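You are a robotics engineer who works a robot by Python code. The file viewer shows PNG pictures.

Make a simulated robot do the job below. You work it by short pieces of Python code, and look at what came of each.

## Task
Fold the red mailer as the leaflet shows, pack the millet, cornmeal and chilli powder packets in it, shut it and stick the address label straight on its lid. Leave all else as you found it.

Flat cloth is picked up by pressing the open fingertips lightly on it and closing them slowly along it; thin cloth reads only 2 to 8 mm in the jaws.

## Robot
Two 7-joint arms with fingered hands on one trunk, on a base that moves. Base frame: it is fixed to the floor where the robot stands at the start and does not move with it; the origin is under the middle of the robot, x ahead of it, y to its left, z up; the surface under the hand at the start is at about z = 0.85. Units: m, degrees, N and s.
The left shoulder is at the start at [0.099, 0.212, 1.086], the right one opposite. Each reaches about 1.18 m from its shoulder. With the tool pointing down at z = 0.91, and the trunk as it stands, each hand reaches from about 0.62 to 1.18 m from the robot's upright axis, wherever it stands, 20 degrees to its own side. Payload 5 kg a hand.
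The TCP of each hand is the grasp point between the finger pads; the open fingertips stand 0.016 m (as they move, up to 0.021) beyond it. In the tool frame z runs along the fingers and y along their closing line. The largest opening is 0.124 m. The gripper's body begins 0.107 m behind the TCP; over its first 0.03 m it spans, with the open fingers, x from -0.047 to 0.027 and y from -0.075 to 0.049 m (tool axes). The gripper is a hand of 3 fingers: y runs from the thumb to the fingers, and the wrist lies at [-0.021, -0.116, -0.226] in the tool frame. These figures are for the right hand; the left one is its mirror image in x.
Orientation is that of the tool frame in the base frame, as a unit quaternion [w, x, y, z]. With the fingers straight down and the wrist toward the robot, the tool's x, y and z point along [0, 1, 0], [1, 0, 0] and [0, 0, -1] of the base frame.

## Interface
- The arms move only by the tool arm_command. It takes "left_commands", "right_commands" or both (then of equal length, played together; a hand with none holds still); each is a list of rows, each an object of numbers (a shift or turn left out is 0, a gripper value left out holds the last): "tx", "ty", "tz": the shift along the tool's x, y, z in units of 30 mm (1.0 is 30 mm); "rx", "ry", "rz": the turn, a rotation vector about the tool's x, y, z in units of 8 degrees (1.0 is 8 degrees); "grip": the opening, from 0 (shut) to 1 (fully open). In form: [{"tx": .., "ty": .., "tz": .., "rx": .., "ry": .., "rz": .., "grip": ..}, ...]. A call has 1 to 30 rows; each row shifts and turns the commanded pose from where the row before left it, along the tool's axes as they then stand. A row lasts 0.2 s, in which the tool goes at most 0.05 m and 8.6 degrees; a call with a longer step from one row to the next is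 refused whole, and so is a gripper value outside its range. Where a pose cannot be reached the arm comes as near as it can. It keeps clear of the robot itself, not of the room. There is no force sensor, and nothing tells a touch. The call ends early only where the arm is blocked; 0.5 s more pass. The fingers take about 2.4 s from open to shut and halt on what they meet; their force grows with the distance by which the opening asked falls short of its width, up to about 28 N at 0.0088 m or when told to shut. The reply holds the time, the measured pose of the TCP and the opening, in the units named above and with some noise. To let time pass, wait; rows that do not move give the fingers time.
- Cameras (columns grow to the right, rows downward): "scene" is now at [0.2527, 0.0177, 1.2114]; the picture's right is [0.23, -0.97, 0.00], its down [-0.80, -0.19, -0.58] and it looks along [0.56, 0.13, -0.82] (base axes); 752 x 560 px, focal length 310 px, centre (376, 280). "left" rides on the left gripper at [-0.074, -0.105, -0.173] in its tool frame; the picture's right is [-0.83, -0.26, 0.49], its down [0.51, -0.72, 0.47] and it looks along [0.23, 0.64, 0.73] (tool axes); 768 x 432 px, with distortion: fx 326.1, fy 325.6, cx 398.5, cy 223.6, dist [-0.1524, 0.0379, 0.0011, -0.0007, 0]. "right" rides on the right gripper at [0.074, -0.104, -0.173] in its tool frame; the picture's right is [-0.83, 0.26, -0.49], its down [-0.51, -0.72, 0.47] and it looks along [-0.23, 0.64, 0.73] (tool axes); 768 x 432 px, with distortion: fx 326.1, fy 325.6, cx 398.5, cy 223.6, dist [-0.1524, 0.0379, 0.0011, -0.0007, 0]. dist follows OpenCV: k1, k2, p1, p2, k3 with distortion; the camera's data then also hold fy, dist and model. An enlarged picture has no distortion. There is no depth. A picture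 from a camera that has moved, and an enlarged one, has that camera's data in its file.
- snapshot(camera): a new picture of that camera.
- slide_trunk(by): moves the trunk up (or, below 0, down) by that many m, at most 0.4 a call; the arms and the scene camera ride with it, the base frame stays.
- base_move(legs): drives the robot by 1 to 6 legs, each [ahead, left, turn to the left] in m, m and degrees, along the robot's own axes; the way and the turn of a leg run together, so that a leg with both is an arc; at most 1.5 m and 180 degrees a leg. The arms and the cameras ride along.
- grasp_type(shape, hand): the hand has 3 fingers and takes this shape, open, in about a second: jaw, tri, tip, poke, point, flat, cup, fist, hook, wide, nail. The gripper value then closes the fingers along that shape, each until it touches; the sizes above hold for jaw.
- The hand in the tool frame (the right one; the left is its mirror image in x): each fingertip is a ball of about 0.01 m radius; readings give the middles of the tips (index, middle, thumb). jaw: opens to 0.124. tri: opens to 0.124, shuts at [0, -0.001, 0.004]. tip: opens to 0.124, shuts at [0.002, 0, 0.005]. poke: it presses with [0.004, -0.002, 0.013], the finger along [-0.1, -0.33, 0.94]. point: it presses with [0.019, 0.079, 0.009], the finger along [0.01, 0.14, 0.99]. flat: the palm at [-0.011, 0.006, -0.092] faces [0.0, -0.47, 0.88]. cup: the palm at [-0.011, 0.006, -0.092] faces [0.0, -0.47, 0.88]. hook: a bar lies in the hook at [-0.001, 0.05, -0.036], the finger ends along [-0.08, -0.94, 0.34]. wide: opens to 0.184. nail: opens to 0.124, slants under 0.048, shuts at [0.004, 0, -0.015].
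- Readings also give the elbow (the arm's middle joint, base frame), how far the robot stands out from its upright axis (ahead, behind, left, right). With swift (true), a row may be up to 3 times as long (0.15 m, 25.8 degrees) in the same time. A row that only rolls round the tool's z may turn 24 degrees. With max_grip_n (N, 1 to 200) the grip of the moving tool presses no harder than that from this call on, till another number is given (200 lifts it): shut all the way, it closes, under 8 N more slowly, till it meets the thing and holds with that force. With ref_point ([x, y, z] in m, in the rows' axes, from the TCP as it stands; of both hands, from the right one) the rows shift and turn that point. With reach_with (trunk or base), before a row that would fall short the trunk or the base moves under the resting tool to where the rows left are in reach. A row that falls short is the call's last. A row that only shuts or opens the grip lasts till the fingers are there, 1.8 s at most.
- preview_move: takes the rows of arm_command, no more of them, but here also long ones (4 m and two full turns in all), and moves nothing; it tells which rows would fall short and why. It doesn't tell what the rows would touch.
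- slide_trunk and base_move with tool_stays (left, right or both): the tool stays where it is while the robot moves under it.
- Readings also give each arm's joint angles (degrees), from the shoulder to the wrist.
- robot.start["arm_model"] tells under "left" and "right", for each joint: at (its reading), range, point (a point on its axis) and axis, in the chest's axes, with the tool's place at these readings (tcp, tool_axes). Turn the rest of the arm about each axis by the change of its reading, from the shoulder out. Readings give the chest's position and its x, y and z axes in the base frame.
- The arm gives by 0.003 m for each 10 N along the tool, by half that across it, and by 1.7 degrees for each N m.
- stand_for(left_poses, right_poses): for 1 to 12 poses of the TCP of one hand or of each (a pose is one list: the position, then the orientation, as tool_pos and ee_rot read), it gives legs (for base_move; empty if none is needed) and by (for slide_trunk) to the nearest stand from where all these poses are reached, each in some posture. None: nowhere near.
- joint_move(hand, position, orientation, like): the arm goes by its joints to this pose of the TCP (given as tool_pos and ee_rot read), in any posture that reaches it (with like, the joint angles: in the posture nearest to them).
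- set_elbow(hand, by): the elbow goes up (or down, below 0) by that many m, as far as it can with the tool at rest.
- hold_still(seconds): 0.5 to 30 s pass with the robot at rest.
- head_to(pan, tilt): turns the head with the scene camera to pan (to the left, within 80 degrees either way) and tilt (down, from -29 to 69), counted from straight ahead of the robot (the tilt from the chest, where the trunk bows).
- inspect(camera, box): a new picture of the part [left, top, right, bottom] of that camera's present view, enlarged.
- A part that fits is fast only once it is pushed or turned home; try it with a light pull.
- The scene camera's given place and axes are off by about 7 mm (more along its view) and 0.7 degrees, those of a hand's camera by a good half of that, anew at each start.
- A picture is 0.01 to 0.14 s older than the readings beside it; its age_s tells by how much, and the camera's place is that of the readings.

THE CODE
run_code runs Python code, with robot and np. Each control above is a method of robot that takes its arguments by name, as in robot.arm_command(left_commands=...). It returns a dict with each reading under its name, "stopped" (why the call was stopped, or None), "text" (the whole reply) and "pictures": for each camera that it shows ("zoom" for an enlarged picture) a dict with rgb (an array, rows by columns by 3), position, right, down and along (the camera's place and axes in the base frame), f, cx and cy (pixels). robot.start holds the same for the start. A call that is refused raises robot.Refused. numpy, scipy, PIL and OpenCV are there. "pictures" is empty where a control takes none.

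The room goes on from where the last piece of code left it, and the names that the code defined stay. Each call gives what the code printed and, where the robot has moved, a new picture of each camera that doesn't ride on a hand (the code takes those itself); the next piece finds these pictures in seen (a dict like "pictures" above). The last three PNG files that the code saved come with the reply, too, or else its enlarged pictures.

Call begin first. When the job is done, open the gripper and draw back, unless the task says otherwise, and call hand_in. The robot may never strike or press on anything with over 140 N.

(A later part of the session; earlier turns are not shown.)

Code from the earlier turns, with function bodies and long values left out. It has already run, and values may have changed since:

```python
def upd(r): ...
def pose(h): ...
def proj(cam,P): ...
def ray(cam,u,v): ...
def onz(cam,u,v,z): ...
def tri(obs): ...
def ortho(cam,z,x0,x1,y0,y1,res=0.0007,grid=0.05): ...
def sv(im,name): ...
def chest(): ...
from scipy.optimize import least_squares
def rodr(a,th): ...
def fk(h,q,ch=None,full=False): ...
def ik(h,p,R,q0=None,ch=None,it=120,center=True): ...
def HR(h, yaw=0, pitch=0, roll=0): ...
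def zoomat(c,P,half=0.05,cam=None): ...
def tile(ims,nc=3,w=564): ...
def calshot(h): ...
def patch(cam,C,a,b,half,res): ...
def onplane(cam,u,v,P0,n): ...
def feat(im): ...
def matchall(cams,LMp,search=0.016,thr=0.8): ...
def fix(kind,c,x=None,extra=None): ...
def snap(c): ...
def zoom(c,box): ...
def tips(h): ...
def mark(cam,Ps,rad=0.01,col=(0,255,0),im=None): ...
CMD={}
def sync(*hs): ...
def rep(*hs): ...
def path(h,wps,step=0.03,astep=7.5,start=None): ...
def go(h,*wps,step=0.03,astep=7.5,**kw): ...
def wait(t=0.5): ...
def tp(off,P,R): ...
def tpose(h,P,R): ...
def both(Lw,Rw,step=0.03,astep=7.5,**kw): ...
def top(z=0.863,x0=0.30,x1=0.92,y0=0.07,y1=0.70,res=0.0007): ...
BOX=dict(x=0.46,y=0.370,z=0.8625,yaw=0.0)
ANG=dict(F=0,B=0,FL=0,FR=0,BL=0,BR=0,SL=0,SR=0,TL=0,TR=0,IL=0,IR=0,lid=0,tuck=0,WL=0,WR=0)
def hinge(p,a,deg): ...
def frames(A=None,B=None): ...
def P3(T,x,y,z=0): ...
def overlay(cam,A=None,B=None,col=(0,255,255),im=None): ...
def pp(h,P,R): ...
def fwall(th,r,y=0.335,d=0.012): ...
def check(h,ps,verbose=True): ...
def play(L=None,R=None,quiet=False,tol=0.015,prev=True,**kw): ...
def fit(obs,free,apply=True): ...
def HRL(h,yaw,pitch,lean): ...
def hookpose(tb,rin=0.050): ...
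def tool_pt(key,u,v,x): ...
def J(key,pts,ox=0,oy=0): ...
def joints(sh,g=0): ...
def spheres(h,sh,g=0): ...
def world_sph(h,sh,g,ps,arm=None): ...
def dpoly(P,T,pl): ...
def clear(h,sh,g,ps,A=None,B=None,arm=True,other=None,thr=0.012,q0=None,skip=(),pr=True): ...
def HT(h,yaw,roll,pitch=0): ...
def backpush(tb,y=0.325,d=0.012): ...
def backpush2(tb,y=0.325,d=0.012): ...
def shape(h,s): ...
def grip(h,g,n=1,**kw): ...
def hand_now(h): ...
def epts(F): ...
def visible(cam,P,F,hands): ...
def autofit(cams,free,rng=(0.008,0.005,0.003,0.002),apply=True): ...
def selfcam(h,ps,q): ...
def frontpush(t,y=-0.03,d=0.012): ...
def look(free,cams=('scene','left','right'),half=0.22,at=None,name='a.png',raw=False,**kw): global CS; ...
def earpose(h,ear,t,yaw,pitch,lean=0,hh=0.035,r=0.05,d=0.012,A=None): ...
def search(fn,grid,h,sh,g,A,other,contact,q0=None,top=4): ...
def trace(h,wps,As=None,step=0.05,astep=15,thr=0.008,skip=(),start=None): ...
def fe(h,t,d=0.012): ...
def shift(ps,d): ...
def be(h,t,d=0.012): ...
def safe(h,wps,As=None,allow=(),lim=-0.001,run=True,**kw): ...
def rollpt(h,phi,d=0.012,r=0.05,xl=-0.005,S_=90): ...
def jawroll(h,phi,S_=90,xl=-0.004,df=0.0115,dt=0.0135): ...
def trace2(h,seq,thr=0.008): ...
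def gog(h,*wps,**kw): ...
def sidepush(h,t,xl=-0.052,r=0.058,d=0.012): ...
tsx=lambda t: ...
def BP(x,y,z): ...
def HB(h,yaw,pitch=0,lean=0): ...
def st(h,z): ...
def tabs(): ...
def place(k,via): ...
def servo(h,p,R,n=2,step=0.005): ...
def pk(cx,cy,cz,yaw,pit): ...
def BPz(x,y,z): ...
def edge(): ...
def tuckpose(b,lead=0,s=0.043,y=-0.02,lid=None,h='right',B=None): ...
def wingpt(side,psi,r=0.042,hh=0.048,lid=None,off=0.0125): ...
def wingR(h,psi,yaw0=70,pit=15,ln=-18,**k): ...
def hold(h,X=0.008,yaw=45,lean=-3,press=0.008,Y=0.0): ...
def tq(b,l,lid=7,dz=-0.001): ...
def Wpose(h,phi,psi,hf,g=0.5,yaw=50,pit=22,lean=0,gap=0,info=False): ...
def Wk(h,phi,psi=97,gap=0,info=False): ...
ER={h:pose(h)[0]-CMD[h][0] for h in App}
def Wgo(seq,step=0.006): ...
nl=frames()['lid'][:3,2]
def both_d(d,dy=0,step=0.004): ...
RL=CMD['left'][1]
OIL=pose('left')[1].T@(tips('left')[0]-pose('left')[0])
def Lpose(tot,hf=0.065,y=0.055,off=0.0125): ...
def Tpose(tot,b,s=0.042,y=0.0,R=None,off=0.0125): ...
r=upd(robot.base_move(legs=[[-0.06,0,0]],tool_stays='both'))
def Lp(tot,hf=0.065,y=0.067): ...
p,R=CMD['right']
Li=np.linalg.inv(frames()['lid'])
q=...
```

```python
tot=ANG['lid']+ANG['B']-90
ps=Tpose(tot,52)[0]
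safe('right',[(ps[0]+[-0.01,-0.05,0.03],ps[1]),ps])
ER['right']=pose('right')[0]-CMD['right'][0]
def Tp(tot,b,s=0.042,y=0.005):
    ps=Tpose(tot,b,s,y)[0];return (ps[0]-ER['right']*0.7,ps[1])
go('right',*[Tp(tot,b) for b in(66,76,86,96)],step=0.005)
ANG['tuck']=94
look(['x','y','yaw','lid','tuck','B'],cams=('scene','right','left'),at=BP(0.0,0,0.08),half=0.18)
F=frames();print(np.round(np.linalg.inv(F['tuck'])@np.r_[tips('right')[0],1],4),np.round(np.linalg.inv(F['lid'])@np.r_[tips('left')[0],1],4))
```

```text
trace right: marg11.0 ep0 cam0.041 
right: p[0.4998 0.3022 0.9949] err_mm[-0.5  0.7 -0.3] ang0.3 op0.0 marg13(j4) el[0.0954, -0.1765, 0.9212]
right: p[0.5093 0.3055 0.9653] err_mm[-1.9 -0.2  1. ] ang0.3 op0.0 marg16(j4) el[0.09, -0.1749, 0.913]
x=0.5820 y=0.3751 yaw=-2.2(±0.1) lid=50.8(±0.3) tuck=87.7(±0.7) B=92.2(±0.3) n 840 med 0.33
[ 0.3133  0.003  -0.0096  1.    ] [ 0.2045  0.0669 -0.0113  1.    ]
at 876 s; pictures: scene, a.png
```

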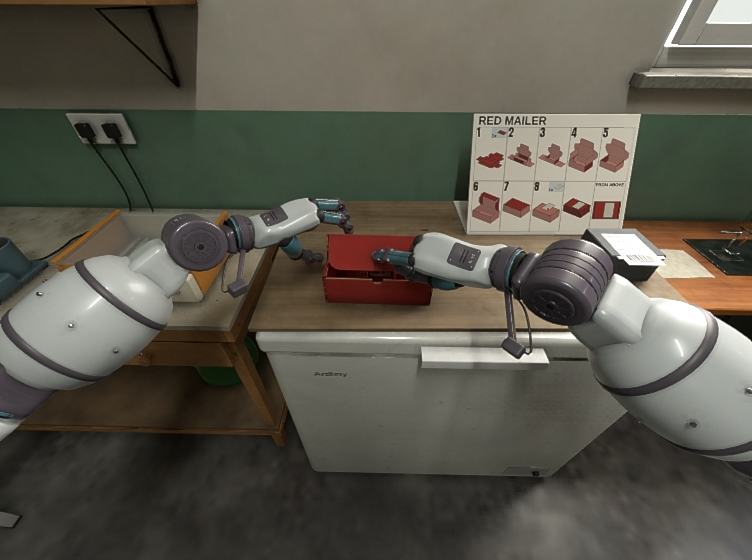

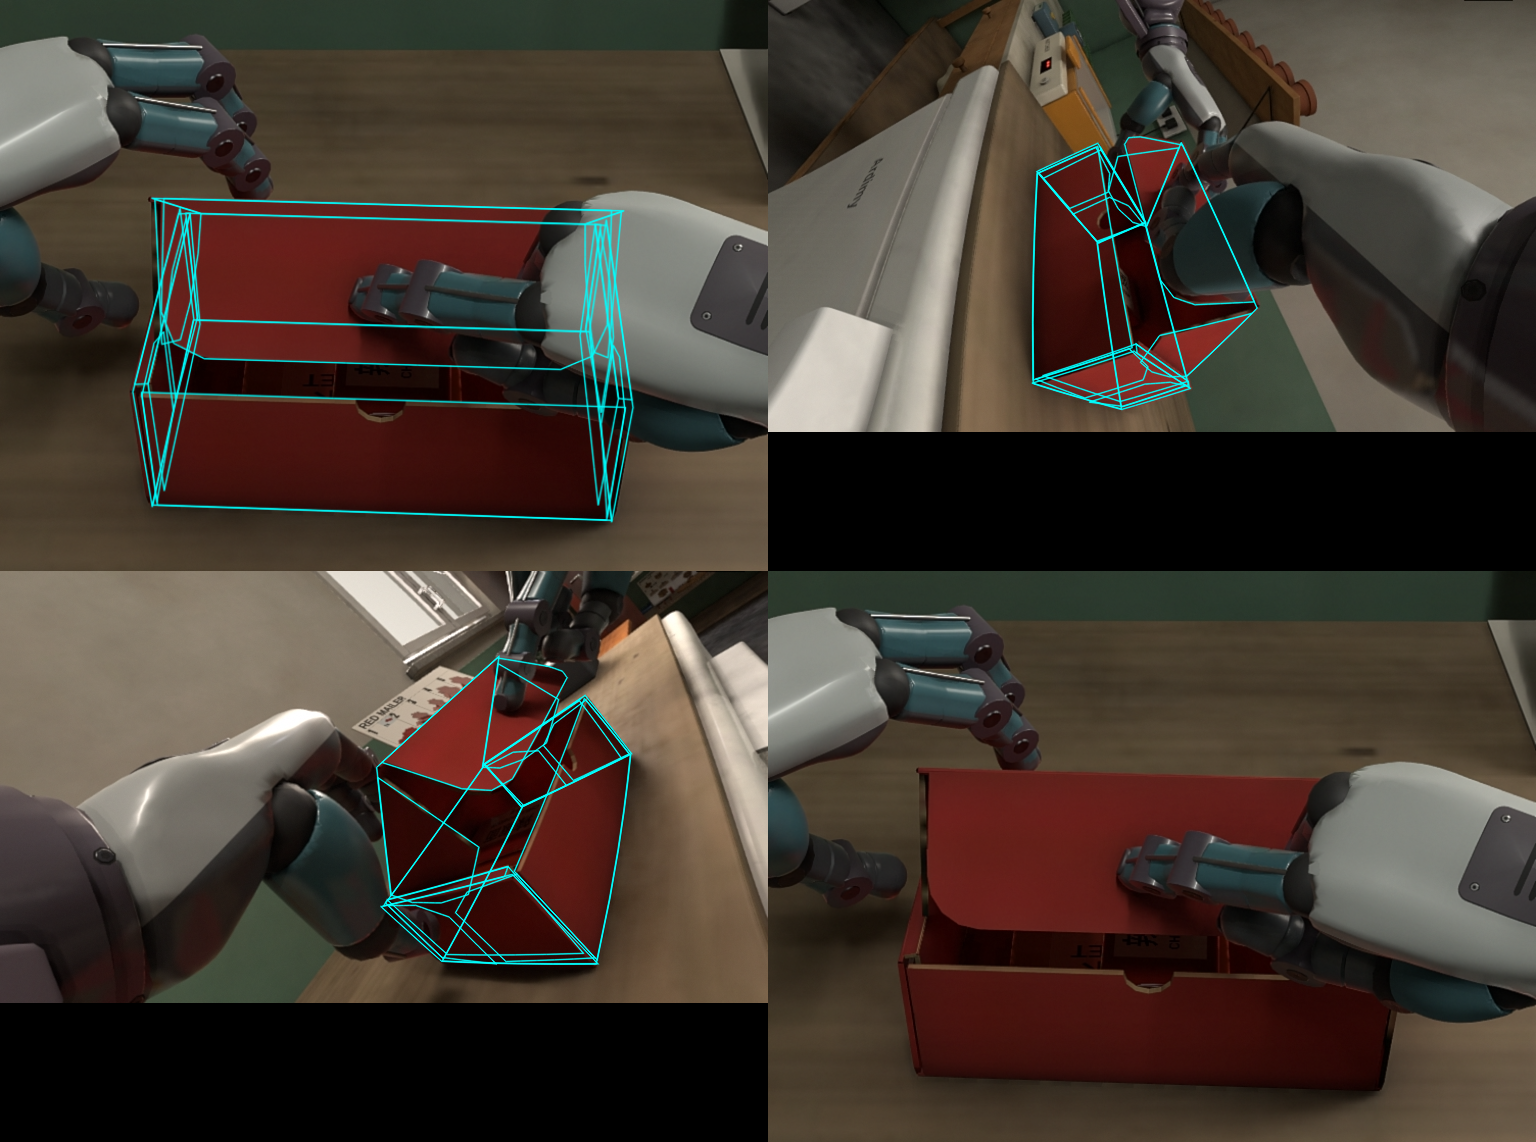

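```python
tot=ANG['lid']+ANG['B']-90
ER['right']=np.array([-0.002,0,0.001])/0.7
def Tp(tot,b,s=0.043,y=0.005):
    ps=Tpose(tot,b,s,y,off=0.0095)[0];return (ps[0]-ER['right']*0.7,ps[1])
go('right',*[Tp(tot,b) for b in(95,103,110)],step=0.004)
ANG['tuck']=107
look(['x','y','yaw','lid','tuck','B'],cams=('scene','right','left'),at=BP(0.0,0,0.08),half=0.18)
def tipinfo():
    F=frames();Bi=np.linalg.inv(F['base']);print('tucktip X,Z',np.round((Bi@np.r_[P3(F['tuck'],0.341,0,-0.002),1])[[0,2]],4),'tot',round(ANG['lid']+ANG['B']-90,1))
    print(np.round(np.linalg.inv(F['tuck'])@np.r_[tips('right')[0],1],4),np.round(np.linalg.inv(F['lid'])@np.r_[tips('left')[0],1],4))
tipinfo()
```

```text
right: p[0.5219 0.3049 0.9501] err_mm[-0.   0.2  0.6] ang0.3 op0.1189 marg18(j4) el[0.0921, -0.1699, 0.9097]
x=0.5988 y=0.3746 yaw=0.5(±0.1) lid=56.5(±0.2) tuck=88.5(±0.6) B=91.4(±0.2) n 827 med 0.33
tucktip X,Z [-0.0826  0.0888] tot 57.9
[ 0.3177  0.0065 -0.0084  1.    ] [ 0.2155  0.0668 -0.0098  1.    ]
at 878 s; pictures: scene, a.png
```

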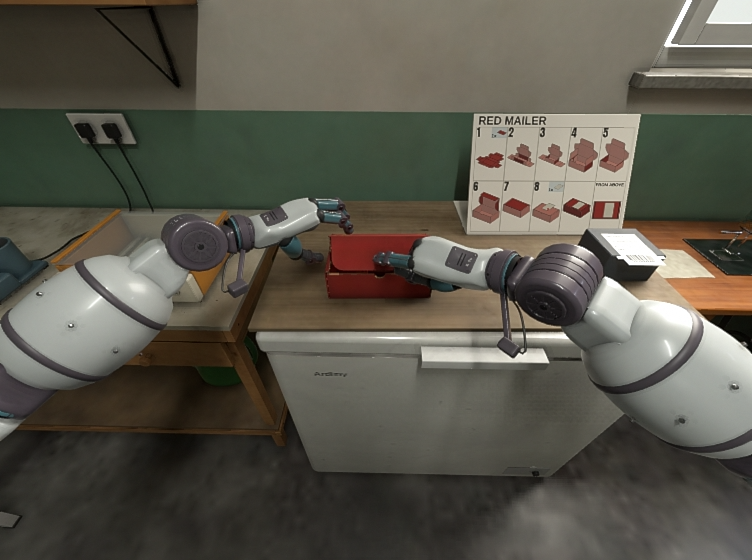

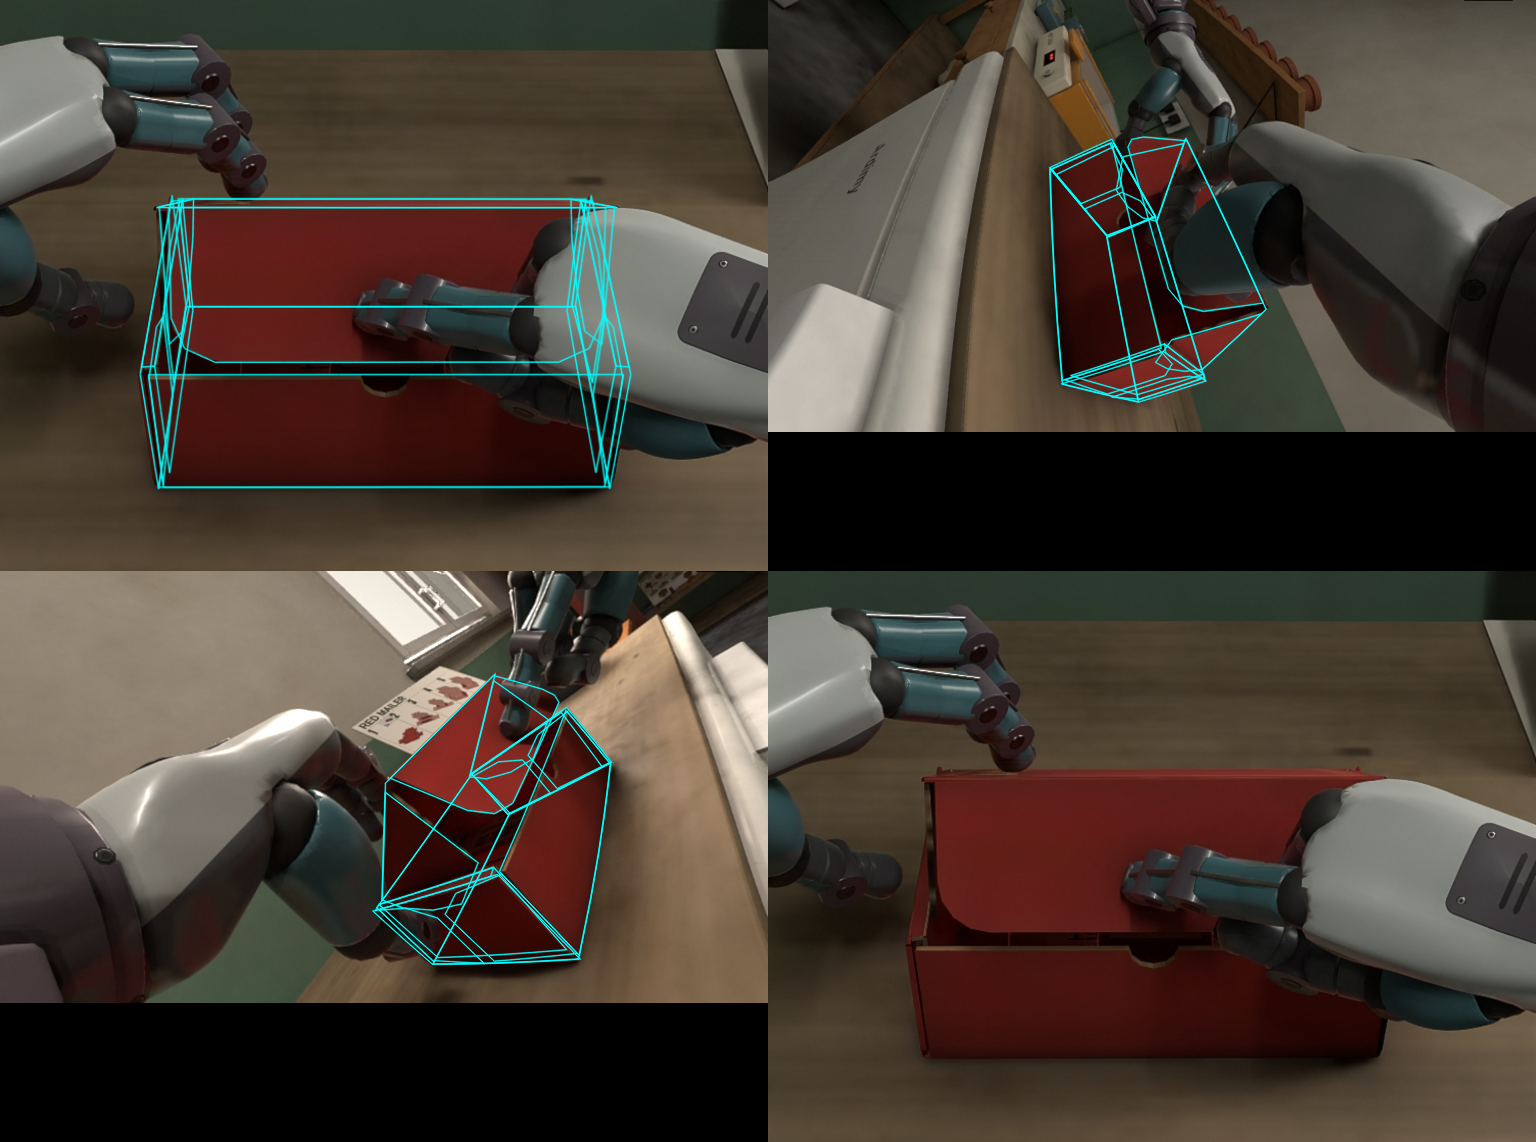

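```python
tot=ANG['lid']+ANG['B']-90
go('right',*[Tp(tot,b) for b in(80,68,55)],step=0.006,quiet=True)
ANG['tuck']=69
safe('right',[(CMD['right'][0]+[-0.01,-0.04,0.05],CMD['right'][1]),(BP(-0.10,-0.14,0.22),HB('right',35,25,5))],quiet=True)
shape('right','jaw');grip('right',0.6,2)
look(['x','y','yaw','lid','tuck','B'],cams=('scene','right','left'),at=BP(0.0,0,0.08),half=0.18)
def Spose(tot,b,g,s=0.045,yaw=15,y=0.0,gap=0,info=False):
    A={'lid':tot-(ANG['B']-90),'tuck':b};F=frames(A)
    n,P,r=spheres('right','jaw',g);ii=[n.index('itip'),n.index('mtip')];it=n.index('ttip')
    Li=np.linalg.inv(F['lid']);T=P3(F['tuck'],0.275+s,y,-0.0115)
    def mk(l):
        R=HB('right',yaw,0,l);return T-R@P[it],R
    def res(l):
        p,R=mk(l[0]);f=(P[ii]@R.T+p)@Li[:3,:3].T+Li[:3,3];return [f[:,2].max()+0.0122+gap]
    l=least_squares(res,[30.]).x[0];p,R=mk(l)
    if info: f=(P[ii]@R.T+p)@Li[:3,:3].T+Li[:3,3];print(f'tot{tot} b{b} g{g} lean{l:.0f} fing h{np.round(f[:,0]-0.142,3)} y{np.round(f[:,1],3)} z{np.round(f[:,2],3)}')
    return (p,R),A
q=None;oth=hand_now('left')
for t_,b,g in((55,55,0.7),(55,70,0.62),(55,90,0.54),(55,109,0.45),(62,109,0.45),(68,107,0.45)):
    ps,A=Spose(t_,b,g,info=True);A['tuck']=max(b,69);_,s_=clear('right','jaw',g,ps,A,q0=q,other=oth,thr=0.015);q=s_['q']
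for yaw,pit,ln in((70,25,-15),(75,30,-10),(60,20,-20)):
    ps=pp('left',BP(0.083,0.02,0.035),HB('left',yaw,pit,ln));_,s_=clear('left','point',0,ps,thr=0.02);print('    cam',round(selfcam('left',ps,s_['q']),3))
```

```text
trace right: marg13.0 ep0 cam0.041 
x=0.5987 y=0.3753 yaw=0.7(±0.1) lid=56.0(±0.2) tuck=67.4(±0.5) B=91.7(±0.2) n 1077 med 0.31
tot55 b55 g0.7 lean-9 fing h[0.078 0.07 ] y[0.036 0.012] z[-0.012 -0.015]
   ep0.0 m25 q[107, 30, -65, 103, 61, -90, 51]  lid/itip:0 lid/mtip:3 lid/idip:9 tuck/ttip:9 other/itip:11 other/i2:11 other/idip:11 lid/mdip:13
tot55 b70 g0.62 lean-0 fing h[0.084 0.077] y[0.034 0.01 ] z[-0.012 -0.016]
   ep0.0 m32 q[112, 34, -74, 110, 56, -83, 57]  tuck/ttip:-1 lid/itip:0 lid/mtip:4 lid/idip:9 tuck/t3:10 other/i2:13 other/idip:13 other/itip:13 lid/mdip:15
tot55 b90 g0.54 lean11 fing h[0.087 0.081] y[0.031 0.007] z[-0.012 -0.018]
   ep0.0 m28 q[113, 37, -79, 116, 44, -78, 63]  tuck/ttip:-1 lid/itip:0 lid/mtip:6 lid/idip:9 tuck/t3:10
tot55 b109 g0.45 lean23 fing h[0.091 0.086] y[0.028 0.004] z[-0.012 -0.019]
   ep0.0 m23 q[111, 38, -82, 121, 28, -77, 68]  tuck/ttip:-1 lid/itip:0 lid/mtip:7 lid/idip:8 tuck/t3:10 lid/i2:14
tot62 b109 g0.45 lean30 fing h[0.091 0.086] y[0.028 0.004] z[-0.012 -0.019]
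   ep0.0 m20 q[108, 39, -84, 124, 16, -77, 72]  tuck/ttip:-1 lid/itip:0 lid/mtip:7 lid/idip:8 F/ttip:9 tuck/t3:10 lid/i2:14
tot68 b107 g0.45 lean36 fing h[0.092 0.088] y[0.028 0.004] z[-0.012 -0.019]
   ep0.0 m18 q[104, 39, -85, 126, 5, -77, 74]  F/ttip:-5 tuck/ttip:-1 lid/itip:0 F/t3:5 lid/mtip:7 lid/idip:8 tuck/t3:10 lid/i2:14
   ep0.0 m50 q[87, 33, -49, 73, 104, -65, -42]  orange/arm:-20 SL/t2:-12 IL/t2:-10 BL/t2:-9 B/ttip:-9 B/t3:-7 B/t2:-6 WL/t2:-1 SL/t1:0
    cam 0.011
   ep0.0 m51 q[85, 32, -45, 70, 110, -64, -55]  orange/arm:-38 IL/t2:-12 B/ttip:-10 B/t2:-9 B/t3:-9 BL/t2:-9 SL/t2:-9 B/i1:0 lid/i1:1
    cam 0.007
   ep0.0 m50 q[90, 35, -52, 79, 94, -65, -22]  IL/t2:-13 BL/t2:-12 SL/t2:-10 SL/t1:-9 SL/m2:-8 SL/mdip:-8 WL/t2:-8 TL/t2:-8 TL/t1:-7
    cam 0.027
at 885 s; pictures: scene, a.png
```

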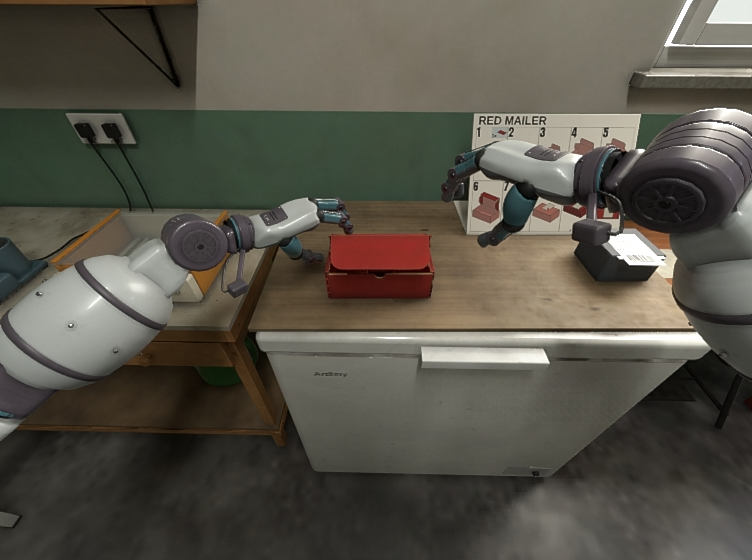

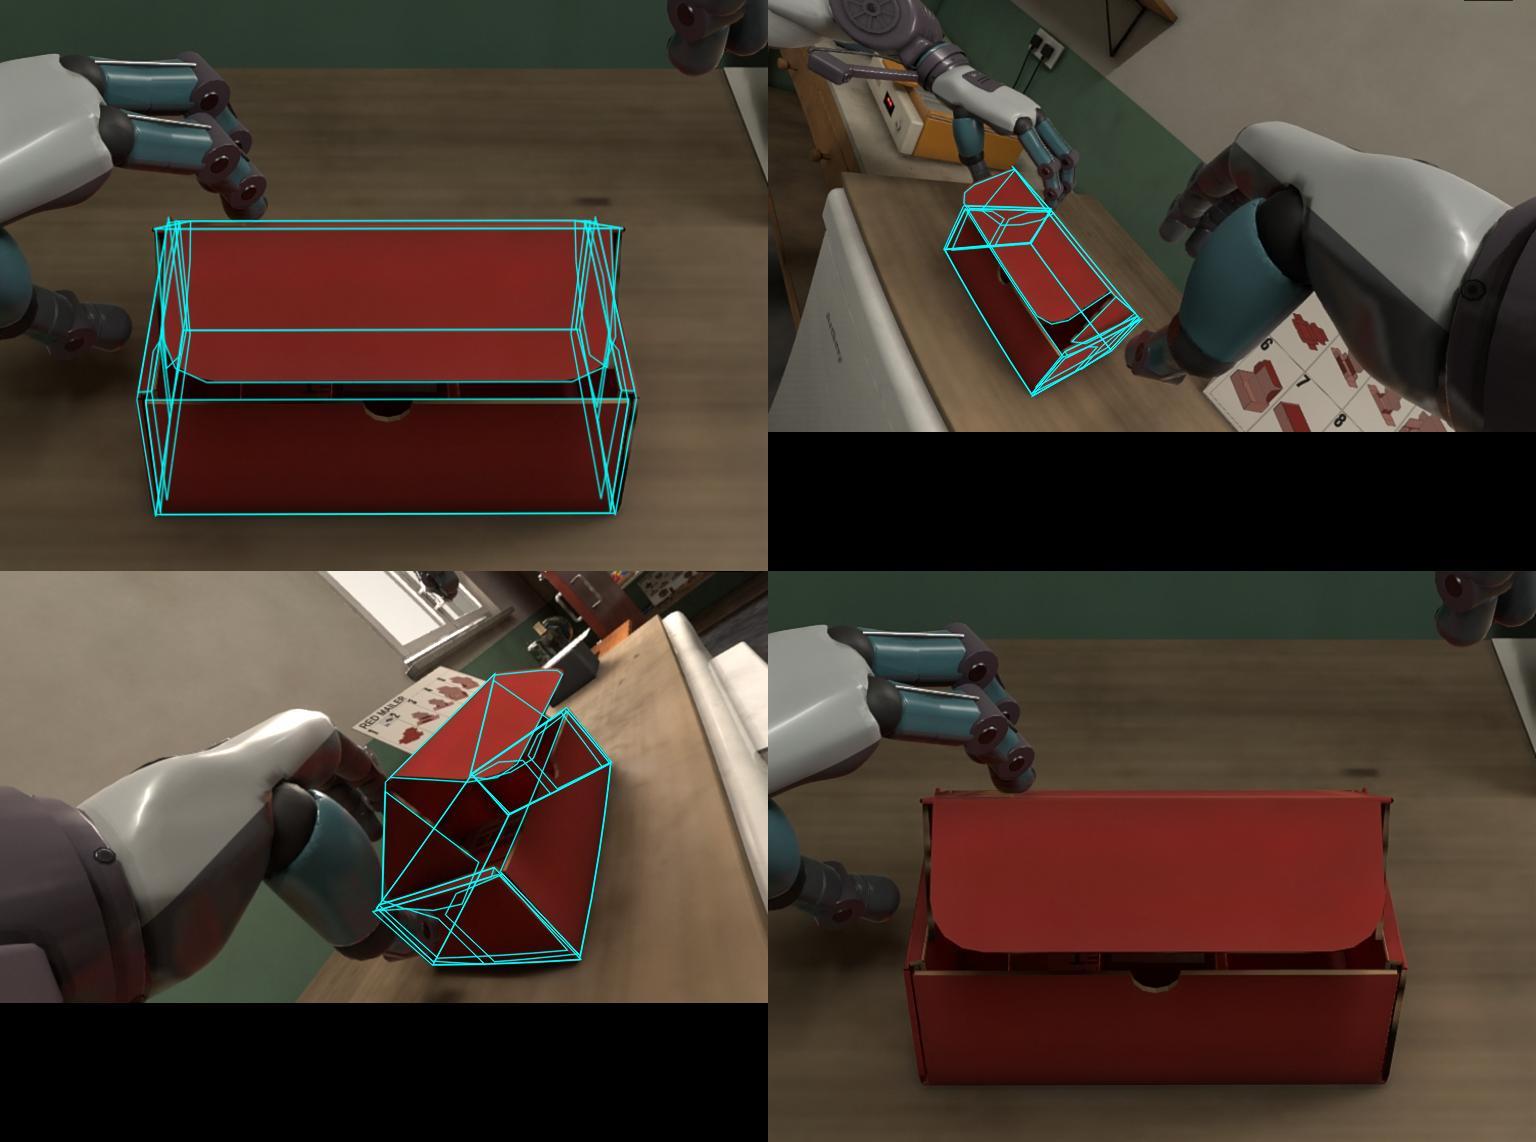

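```python
pr,A=Spose(55,109,0.45,y=-0.005);orr=world_sph('right','jaw',0.45,pr,ik('right',*pr)['q'])
for sh in('jaw','tip'):
  for yaw,pit,ln in((80,0,-15),(70,0,-20),(60,0,-25),(85,10,-10)):
    R=HB('left',yaw,pit,ln);n,P,r=spheres('left',sh,0);Q=P@R.T
    ps=(BP(0.0725+0.0115,0.02,0.035)-Q[n.index('itip')],R);print(sh,yaw,pit,ln,end='');_,s_=clear('left',sh,0,ps,A,other=orr,thr=0.012);print('    cam',round(selfcam('left',ps,s_['q']),3))
```

```text
jaw 80 0 -15   ep0.0 m31 q[107, 17, -65, 51, 101, -84, -46]  B/itip:3 B/idip:7 B/i2:8 B/ttip:10 B/t3:12
    cam -0.021
jaw 70 0 -20   ep0.0 m32 q[106, 18, -65, 51, 98, -83, -34]  B/itip:3 B/ttip:8 B/idip:8 B/t3:10 B/t2:10 B/i2:10
    cam 0.009
jaw 60 0 -25   ep0.0 m31 q[107, 17, -65, 51, 95, -84, -23]  B/itip:3 B/ttip:5 B/t3:7 B/t2:8 B/idip:9 lid/t2:10
    cam 0.015
jaw 85 10 -10   ep0.0 m37 q[102, 21, -59, 56, 105, -78, -53]  B/itip:3 B/idip:6 B/i2:6 lid/i2:10 B/ttip:10 B/t2:11 B/t3:11 B/i1:12 lid/i1:12
    cam -0.017
tip 80 0 -15   ep0.0 m32 q[106, 18, -65, 53, 101, -83, -44]  B/ttip:1 B/itip:3 B/t3:3 B/t2:4 lid/t2:6 B/idip:6 B/i2:6 lid/t3:9 lid/i2:11
    cam -0.016
tip 70 0 -20   ep0.0 m32 q[106, 18, -65, 54, 98, -83, -32]  B/ttip:-0 B/t3:2 B/t2:2 B/itip:3 lid/t2:4 B/idip:7 lid/t3:7 B/i2:9
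    cam -0.002
tip 60 0 -25   ep0.0 m31 q[107, 18, -65, 54, 95, -84, -21]  B/ttip:-1 B/t3:0 B/t2:1 B/itip:3 lid/t2:3 lid/t3:5 B/idip:8 B/i2:11
    cam 0.018
tip 85 10 -10   ep0.0 m37 q[101, 22, -59, 59, 105, -78, -52]  B/ttip:2 B/t2:2 B/t3:2 B/itip:3 lid/t2:3 B/i2:4 B/idip:4 lid/t1:6 lid/i2:6
    cam -0.018
at 885 s; pictures: none, as the robot has not moved
```

```python
grip('right',0.68,2)
ps,A=Spose(57.5,57,0.68,y=-0.008,yaw=12,info=True)
safe('right',[(ps[0]+[0,-0.03,0.05],ps[1]),(ps[0]+[0,0,0.012],ps[1])])
ER['right']=pose('right')[0]-CMD['right'][0]
go('right',(ps[0]-ER['right']*0.7,ps[1]),step=0.004)
p,R=CMD['left']
safe('left',[(p+[0.006,0.01,0.012],R),(p+[0.04,0.07,0.06],R)],lim=-0.004,step=0.012,quiet=True)
grip('left',0,2,max_grip_n=200)
look(['x','y','yaw','lid','tuck','B'],cams=('scene','right','left'),at=BP(0.0,0,0.08),half=0.18)
Rb=HB('left',70,0,-18);n,P,r=spheres('left','jaw',0);OB=Rb@P[n.index('itip')]
pb=BP(0.072+0.012,0.015,0.032)-OB
Wb=[(pb+[0.02,0.10,0.10],Rb),(pb+[0.015,0.0,0.06],Rb),(pb+[0.012,0,0],Rb)]
trace('left',Wb,thr=0.02);
```

```text
tot57.5 b57 g0.68 lean-6 fing h[0.078 0.071] y[ 0.022 -0.002] z[-0.012 -0.015]
trace right: marg18.0 ep0 cam0.037 
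right: p[0.5621 0.3772 1.0066] err_mm[ 1.7 -0.8 -1.1] ang0.3 op0.0841 marg13(j6) el[0.305, -0.0073, 1.0134]
right: p[0.5611 0.3783 0.9954] err_mm[ 1.9 -0.3 -1.1] ang0.3 op0.0841 marg14(j6) el[0.3015, -0.007, 1.0079]
trace left: marg35.0 ep0 cam0.040 
x=0.5994 y=0.3759 yaw=0.7(±0.1) lid=55.3(±0.3) tuck=64.2(±1.1) B=91.0(±0.2) n 831 med 0.35
trace left: marg27.0 ep0 cam-0.012 B/itip:15@2 table/mtip:18@2 B/idip:19@2 B/ttip:19@2 lid/itip:20@2
at 895 s; pictures: scene, a.png
```

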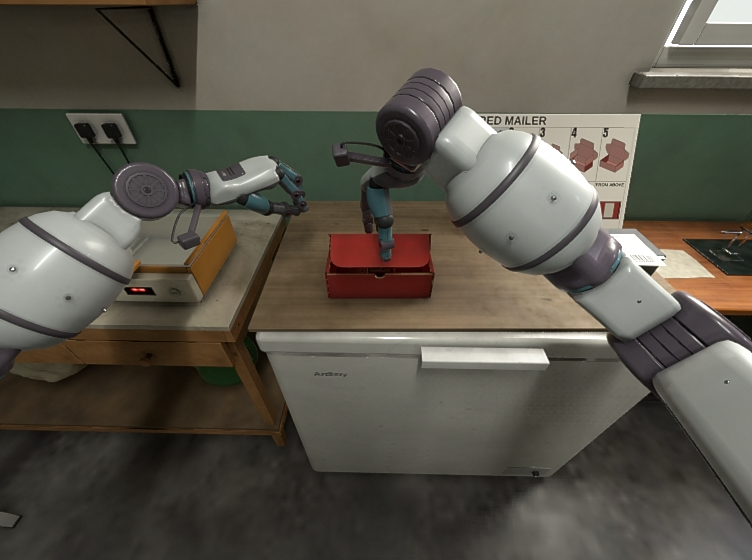

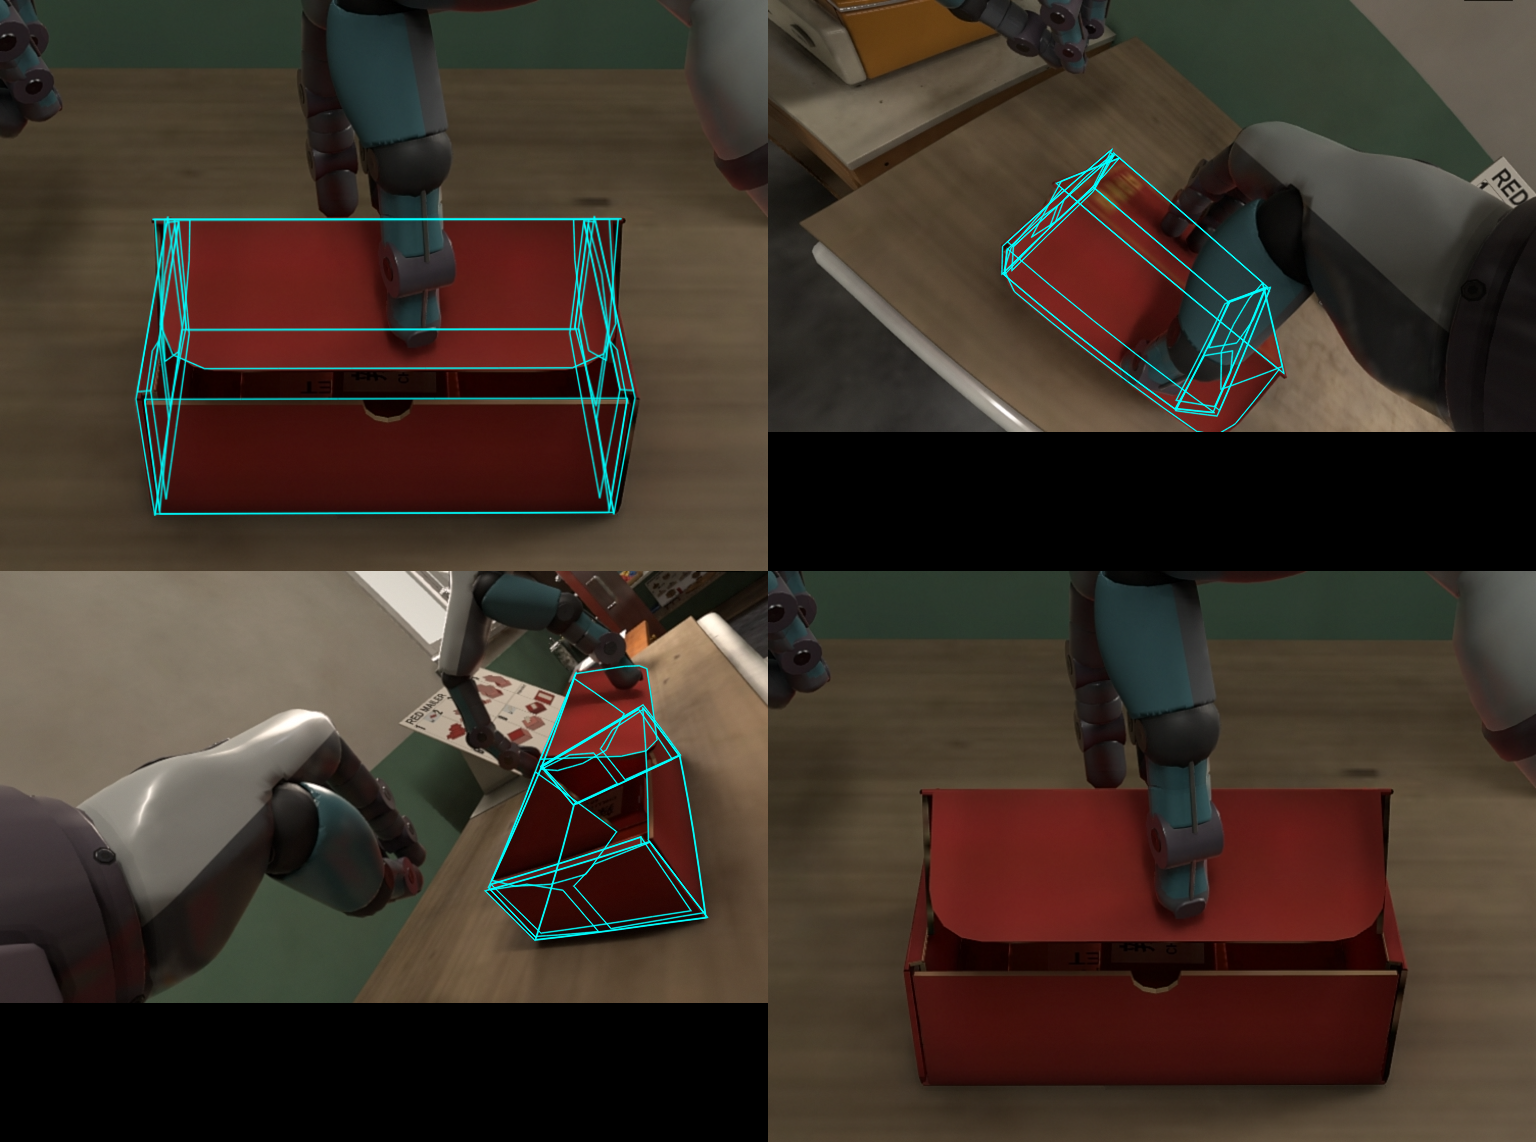

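```python
safe('left',Wb,quiet=True)
servo('left',pb+[-0.0005,0,0],Rb,n=1,step=0.004)
print(np.round(np.linalg.inv(frames()['base'])@np.r_[tips('left')[0],1],4))
ER['right']=np.array([0.001,0,0.0])
def Sp(t_,b,g,s=0.046,y=0.0,gap=0,wg=False):
    ps,_=Spose(t_,b,g,s=s,y=y,yaw=12,gap=gap);return (ps[0]-ER['right'],ps[1])+((g,) if wg else ())
for b,g in((65,0.63),(75,0.58),(85,0.53)): gog('right',Sp(55.5,b,g,y=-0.004,wg=True),step=0.004,astep=2,quiet=True)
go('right',Sp(55.5,95,0.53),step=0.003,astep=2)
ANG['tuck']=90;ANG['lid']=55
look(['x','y','yaw','lid','tuck','B'],cams=('scene','right','left'),at=BP(0.0,0,0.08),half=0.18)
def tipinfo():
    F=frames();Bi=np.linalg.inv(F['base']);print('tucktip X,Z',np.round((Bi@np.r_[P3(F['tuck'],0.341,0,-0.002),1])[[0,2]],4),'tot',round(ANG['lid']+ANG['B']-90,1))
    print('thumb',np.round(np.linalg.inv(F['tuck'])@np.r_[tips('right')[2],1],4),'index',np.round(np.linalg.inv(F['lid'])@np.r_[tips('right')[0],1],4),'stop',np.round(Bi@np.r_[tips('left')[0],1],4))
tipinfo()
```

```text
trace left: marg27.0 ep0 cam-0.012 
left: p[0.6905 0.3994 0.898 ] err_mm[ 0.8 -0.5  0.3] ang0.3 op0.0001 marg31(j6) el[0.3453, 0.7057, 1.0634]
[0.0855 0.0147 0.0318 1.    ]
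right: p[0.5649 0.3841 0.99  ] err_mm[-0.9 -0.7  1.6] ang0.4 op0.0665 marg23(j6) el[0.2792, -0.032, 0.983]
x=0.6057 y=0.3775 yaw=0.7(±0.1) lid=57.1(±0.2) tuck=83.0(±0.9) B=91.1(±0.2) n 543 med 0.25
tucktip X,Z [-0.0873  0.092 ] tot 58.2
thumb [ 0.3202 -0.0022 -0.0137  1.    ] index [ 0.2319  0.023  -0.0132  1.    ] stop [0.0792 0.0134 0.032  1.    ]
at 904 s; pictures: scene, a.png
```

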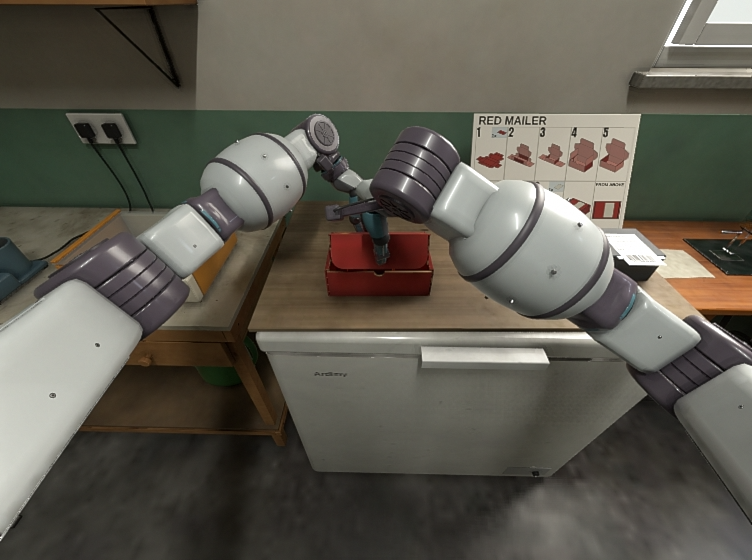

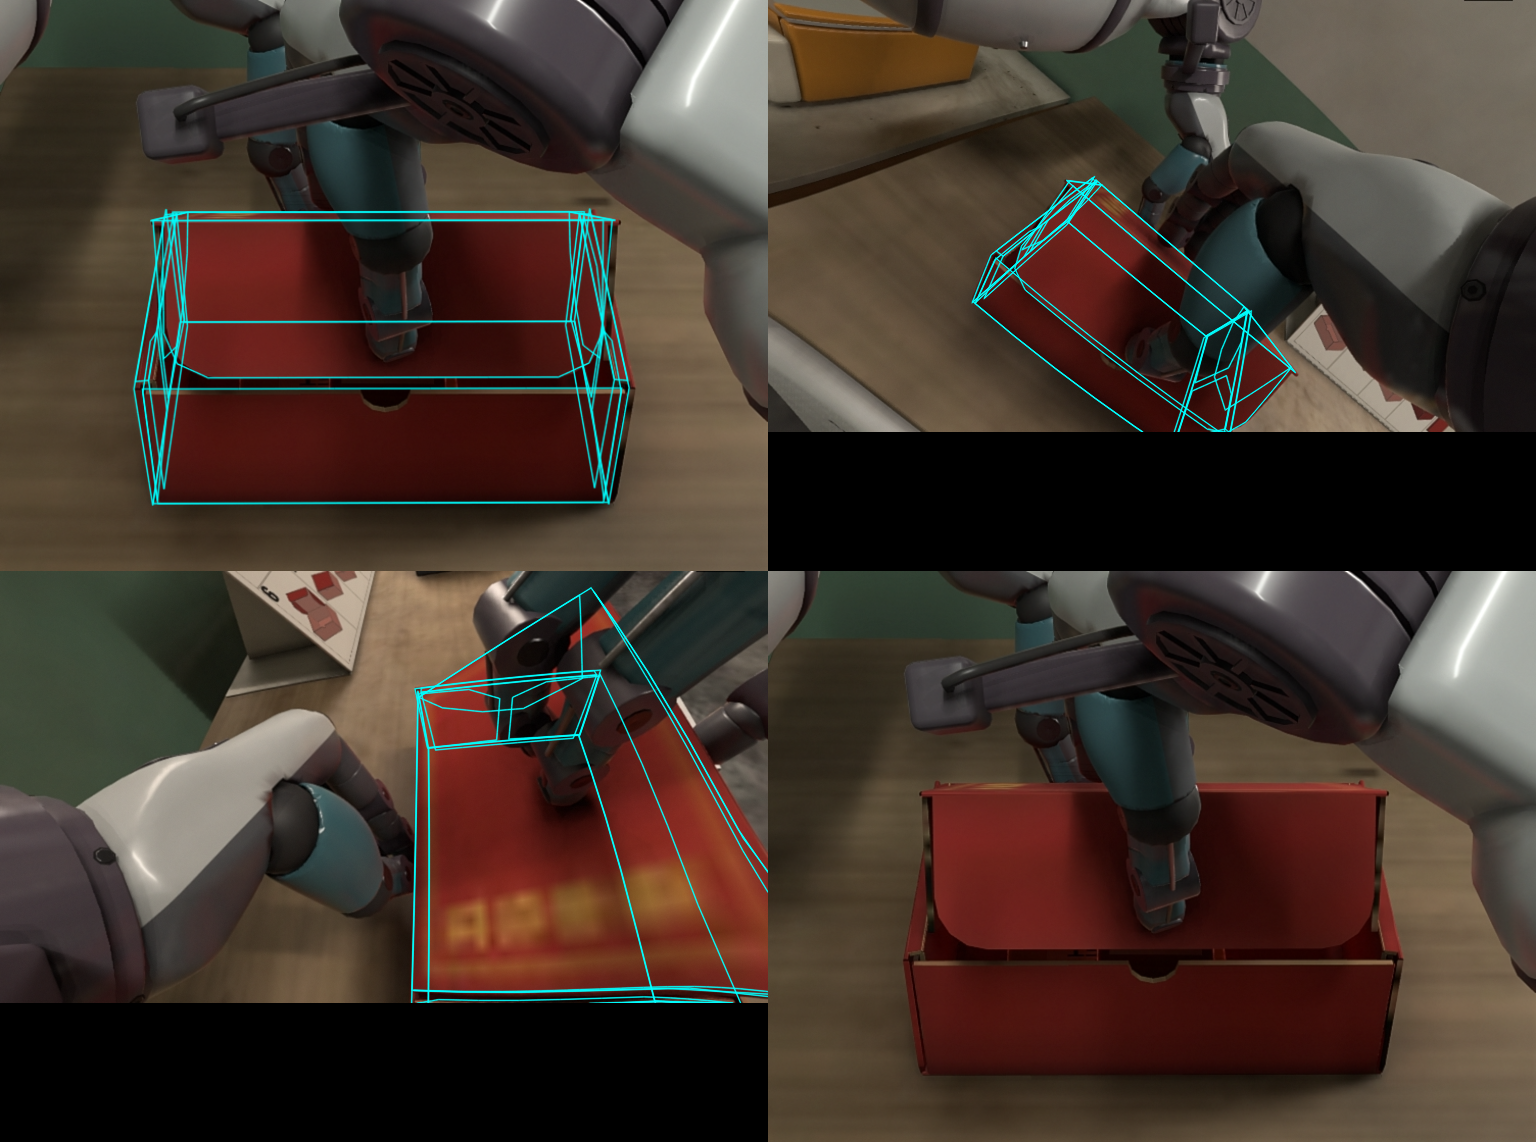

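```python
BOX['x']-=0.001;BOX['y']=0.3765
go('right',Sp(56,92,0.53),Sp(55.5,101,0.53),Sp(55.5,110,0.53),step=0.003,astep=2)
ANG['tuck']=105;ANG['lid']=55
look(['x','y','yaw','lid','tuck','B'],cams=('scene','right','left'),at=BP(0.0,0,0.08),half=0.18)
tipinfo();rep('left')
```

```text
right: p[0.5809 0.3846 0.9825] err_mm[-0.1 -1.   1.1] ang0.4 op0.0664 marg25(j6) el[0.2793, -0.0312, 0.9844]
x=0.6059 y=0.3778 yaw=0.5(±0.1) lid=55.7(±0.2) tuck=101.0(±0.6) B=91.1(±0.2) n 570 med 0.34
tucktip X,Z [-0.0695  0.0843] tot 56.8
thumb [ 0.319  -0.0019 -0.0072  1.    ] index [ 0.215   0.0231 -0.0136  1.    ] stop [0.0789 0.0133 0.0321 1.    ]
left: p[0.6906 0.3996 0.8983] err_mm[ 0.9 -0.3  0.6] ang0.2 op0.0001 marg31(j6) el[0.343, 0.7017, 1.0641]
at 906 s; pictures: scene, a.png
```

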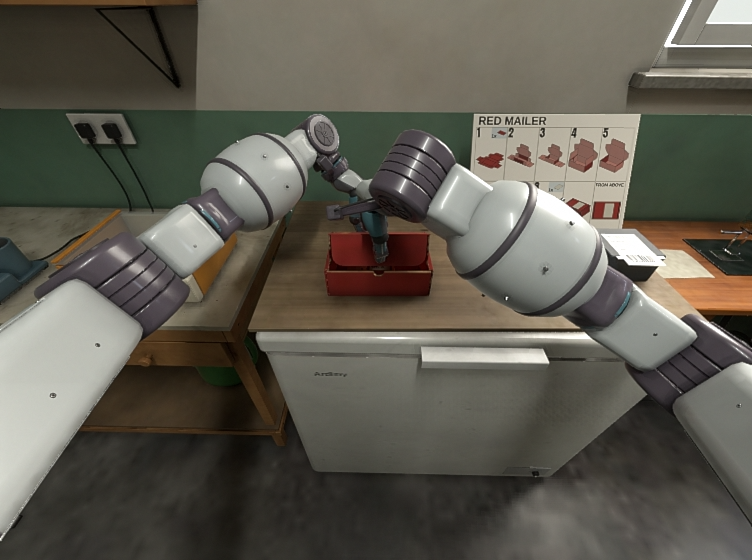

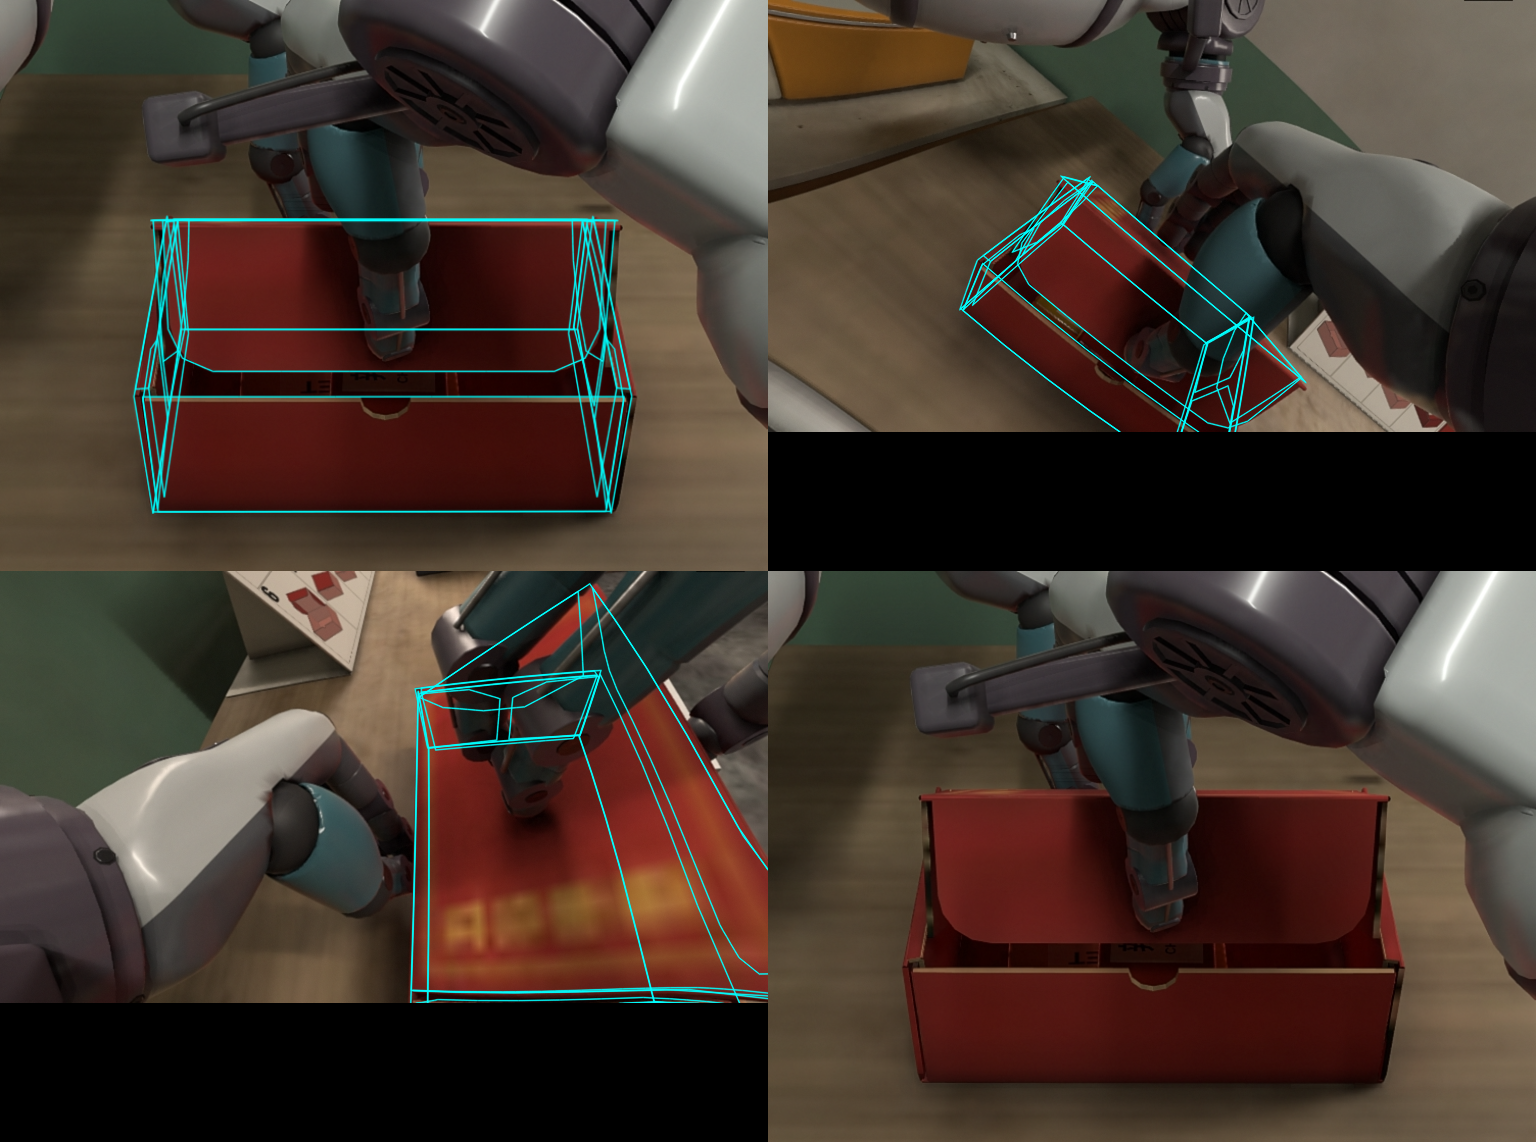

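```python
ANG['tuck']=106.5;ANG['lid']=57.2;BOX['x']=0.604;BOX['y']=0.3765
CS=[zoomat('scene',BP(0,0,0.08),0.18),zoomat('right',BP(-0.06,0.04,0.09),0.12)]
autofit(CS,['x','y','yaw','lid','tuck'],rng=(0.004,0.003,0.002));tipinfo()
sv(tile([overlay(c) for c in CS]+[c['rgb'] for c in CS],2,768),'a.png')
```

```text
x=0.6056 y=0.3767 yaw=0.4(±0.1) lid=56.5(±0.1) tuck=103.6(±0.4) n 419 med 0.32
tucktip X,Z [-0.0668  0.0813] tot 57.6
thumb [ 0.3166 -0.001  -0.0091  1.    ] index [ 0.2146  0.0243 -0.0147  1.    ] stop [0.0792 0.0146 0.0321 1.    ]
at 906 s; pictures: a.png
```

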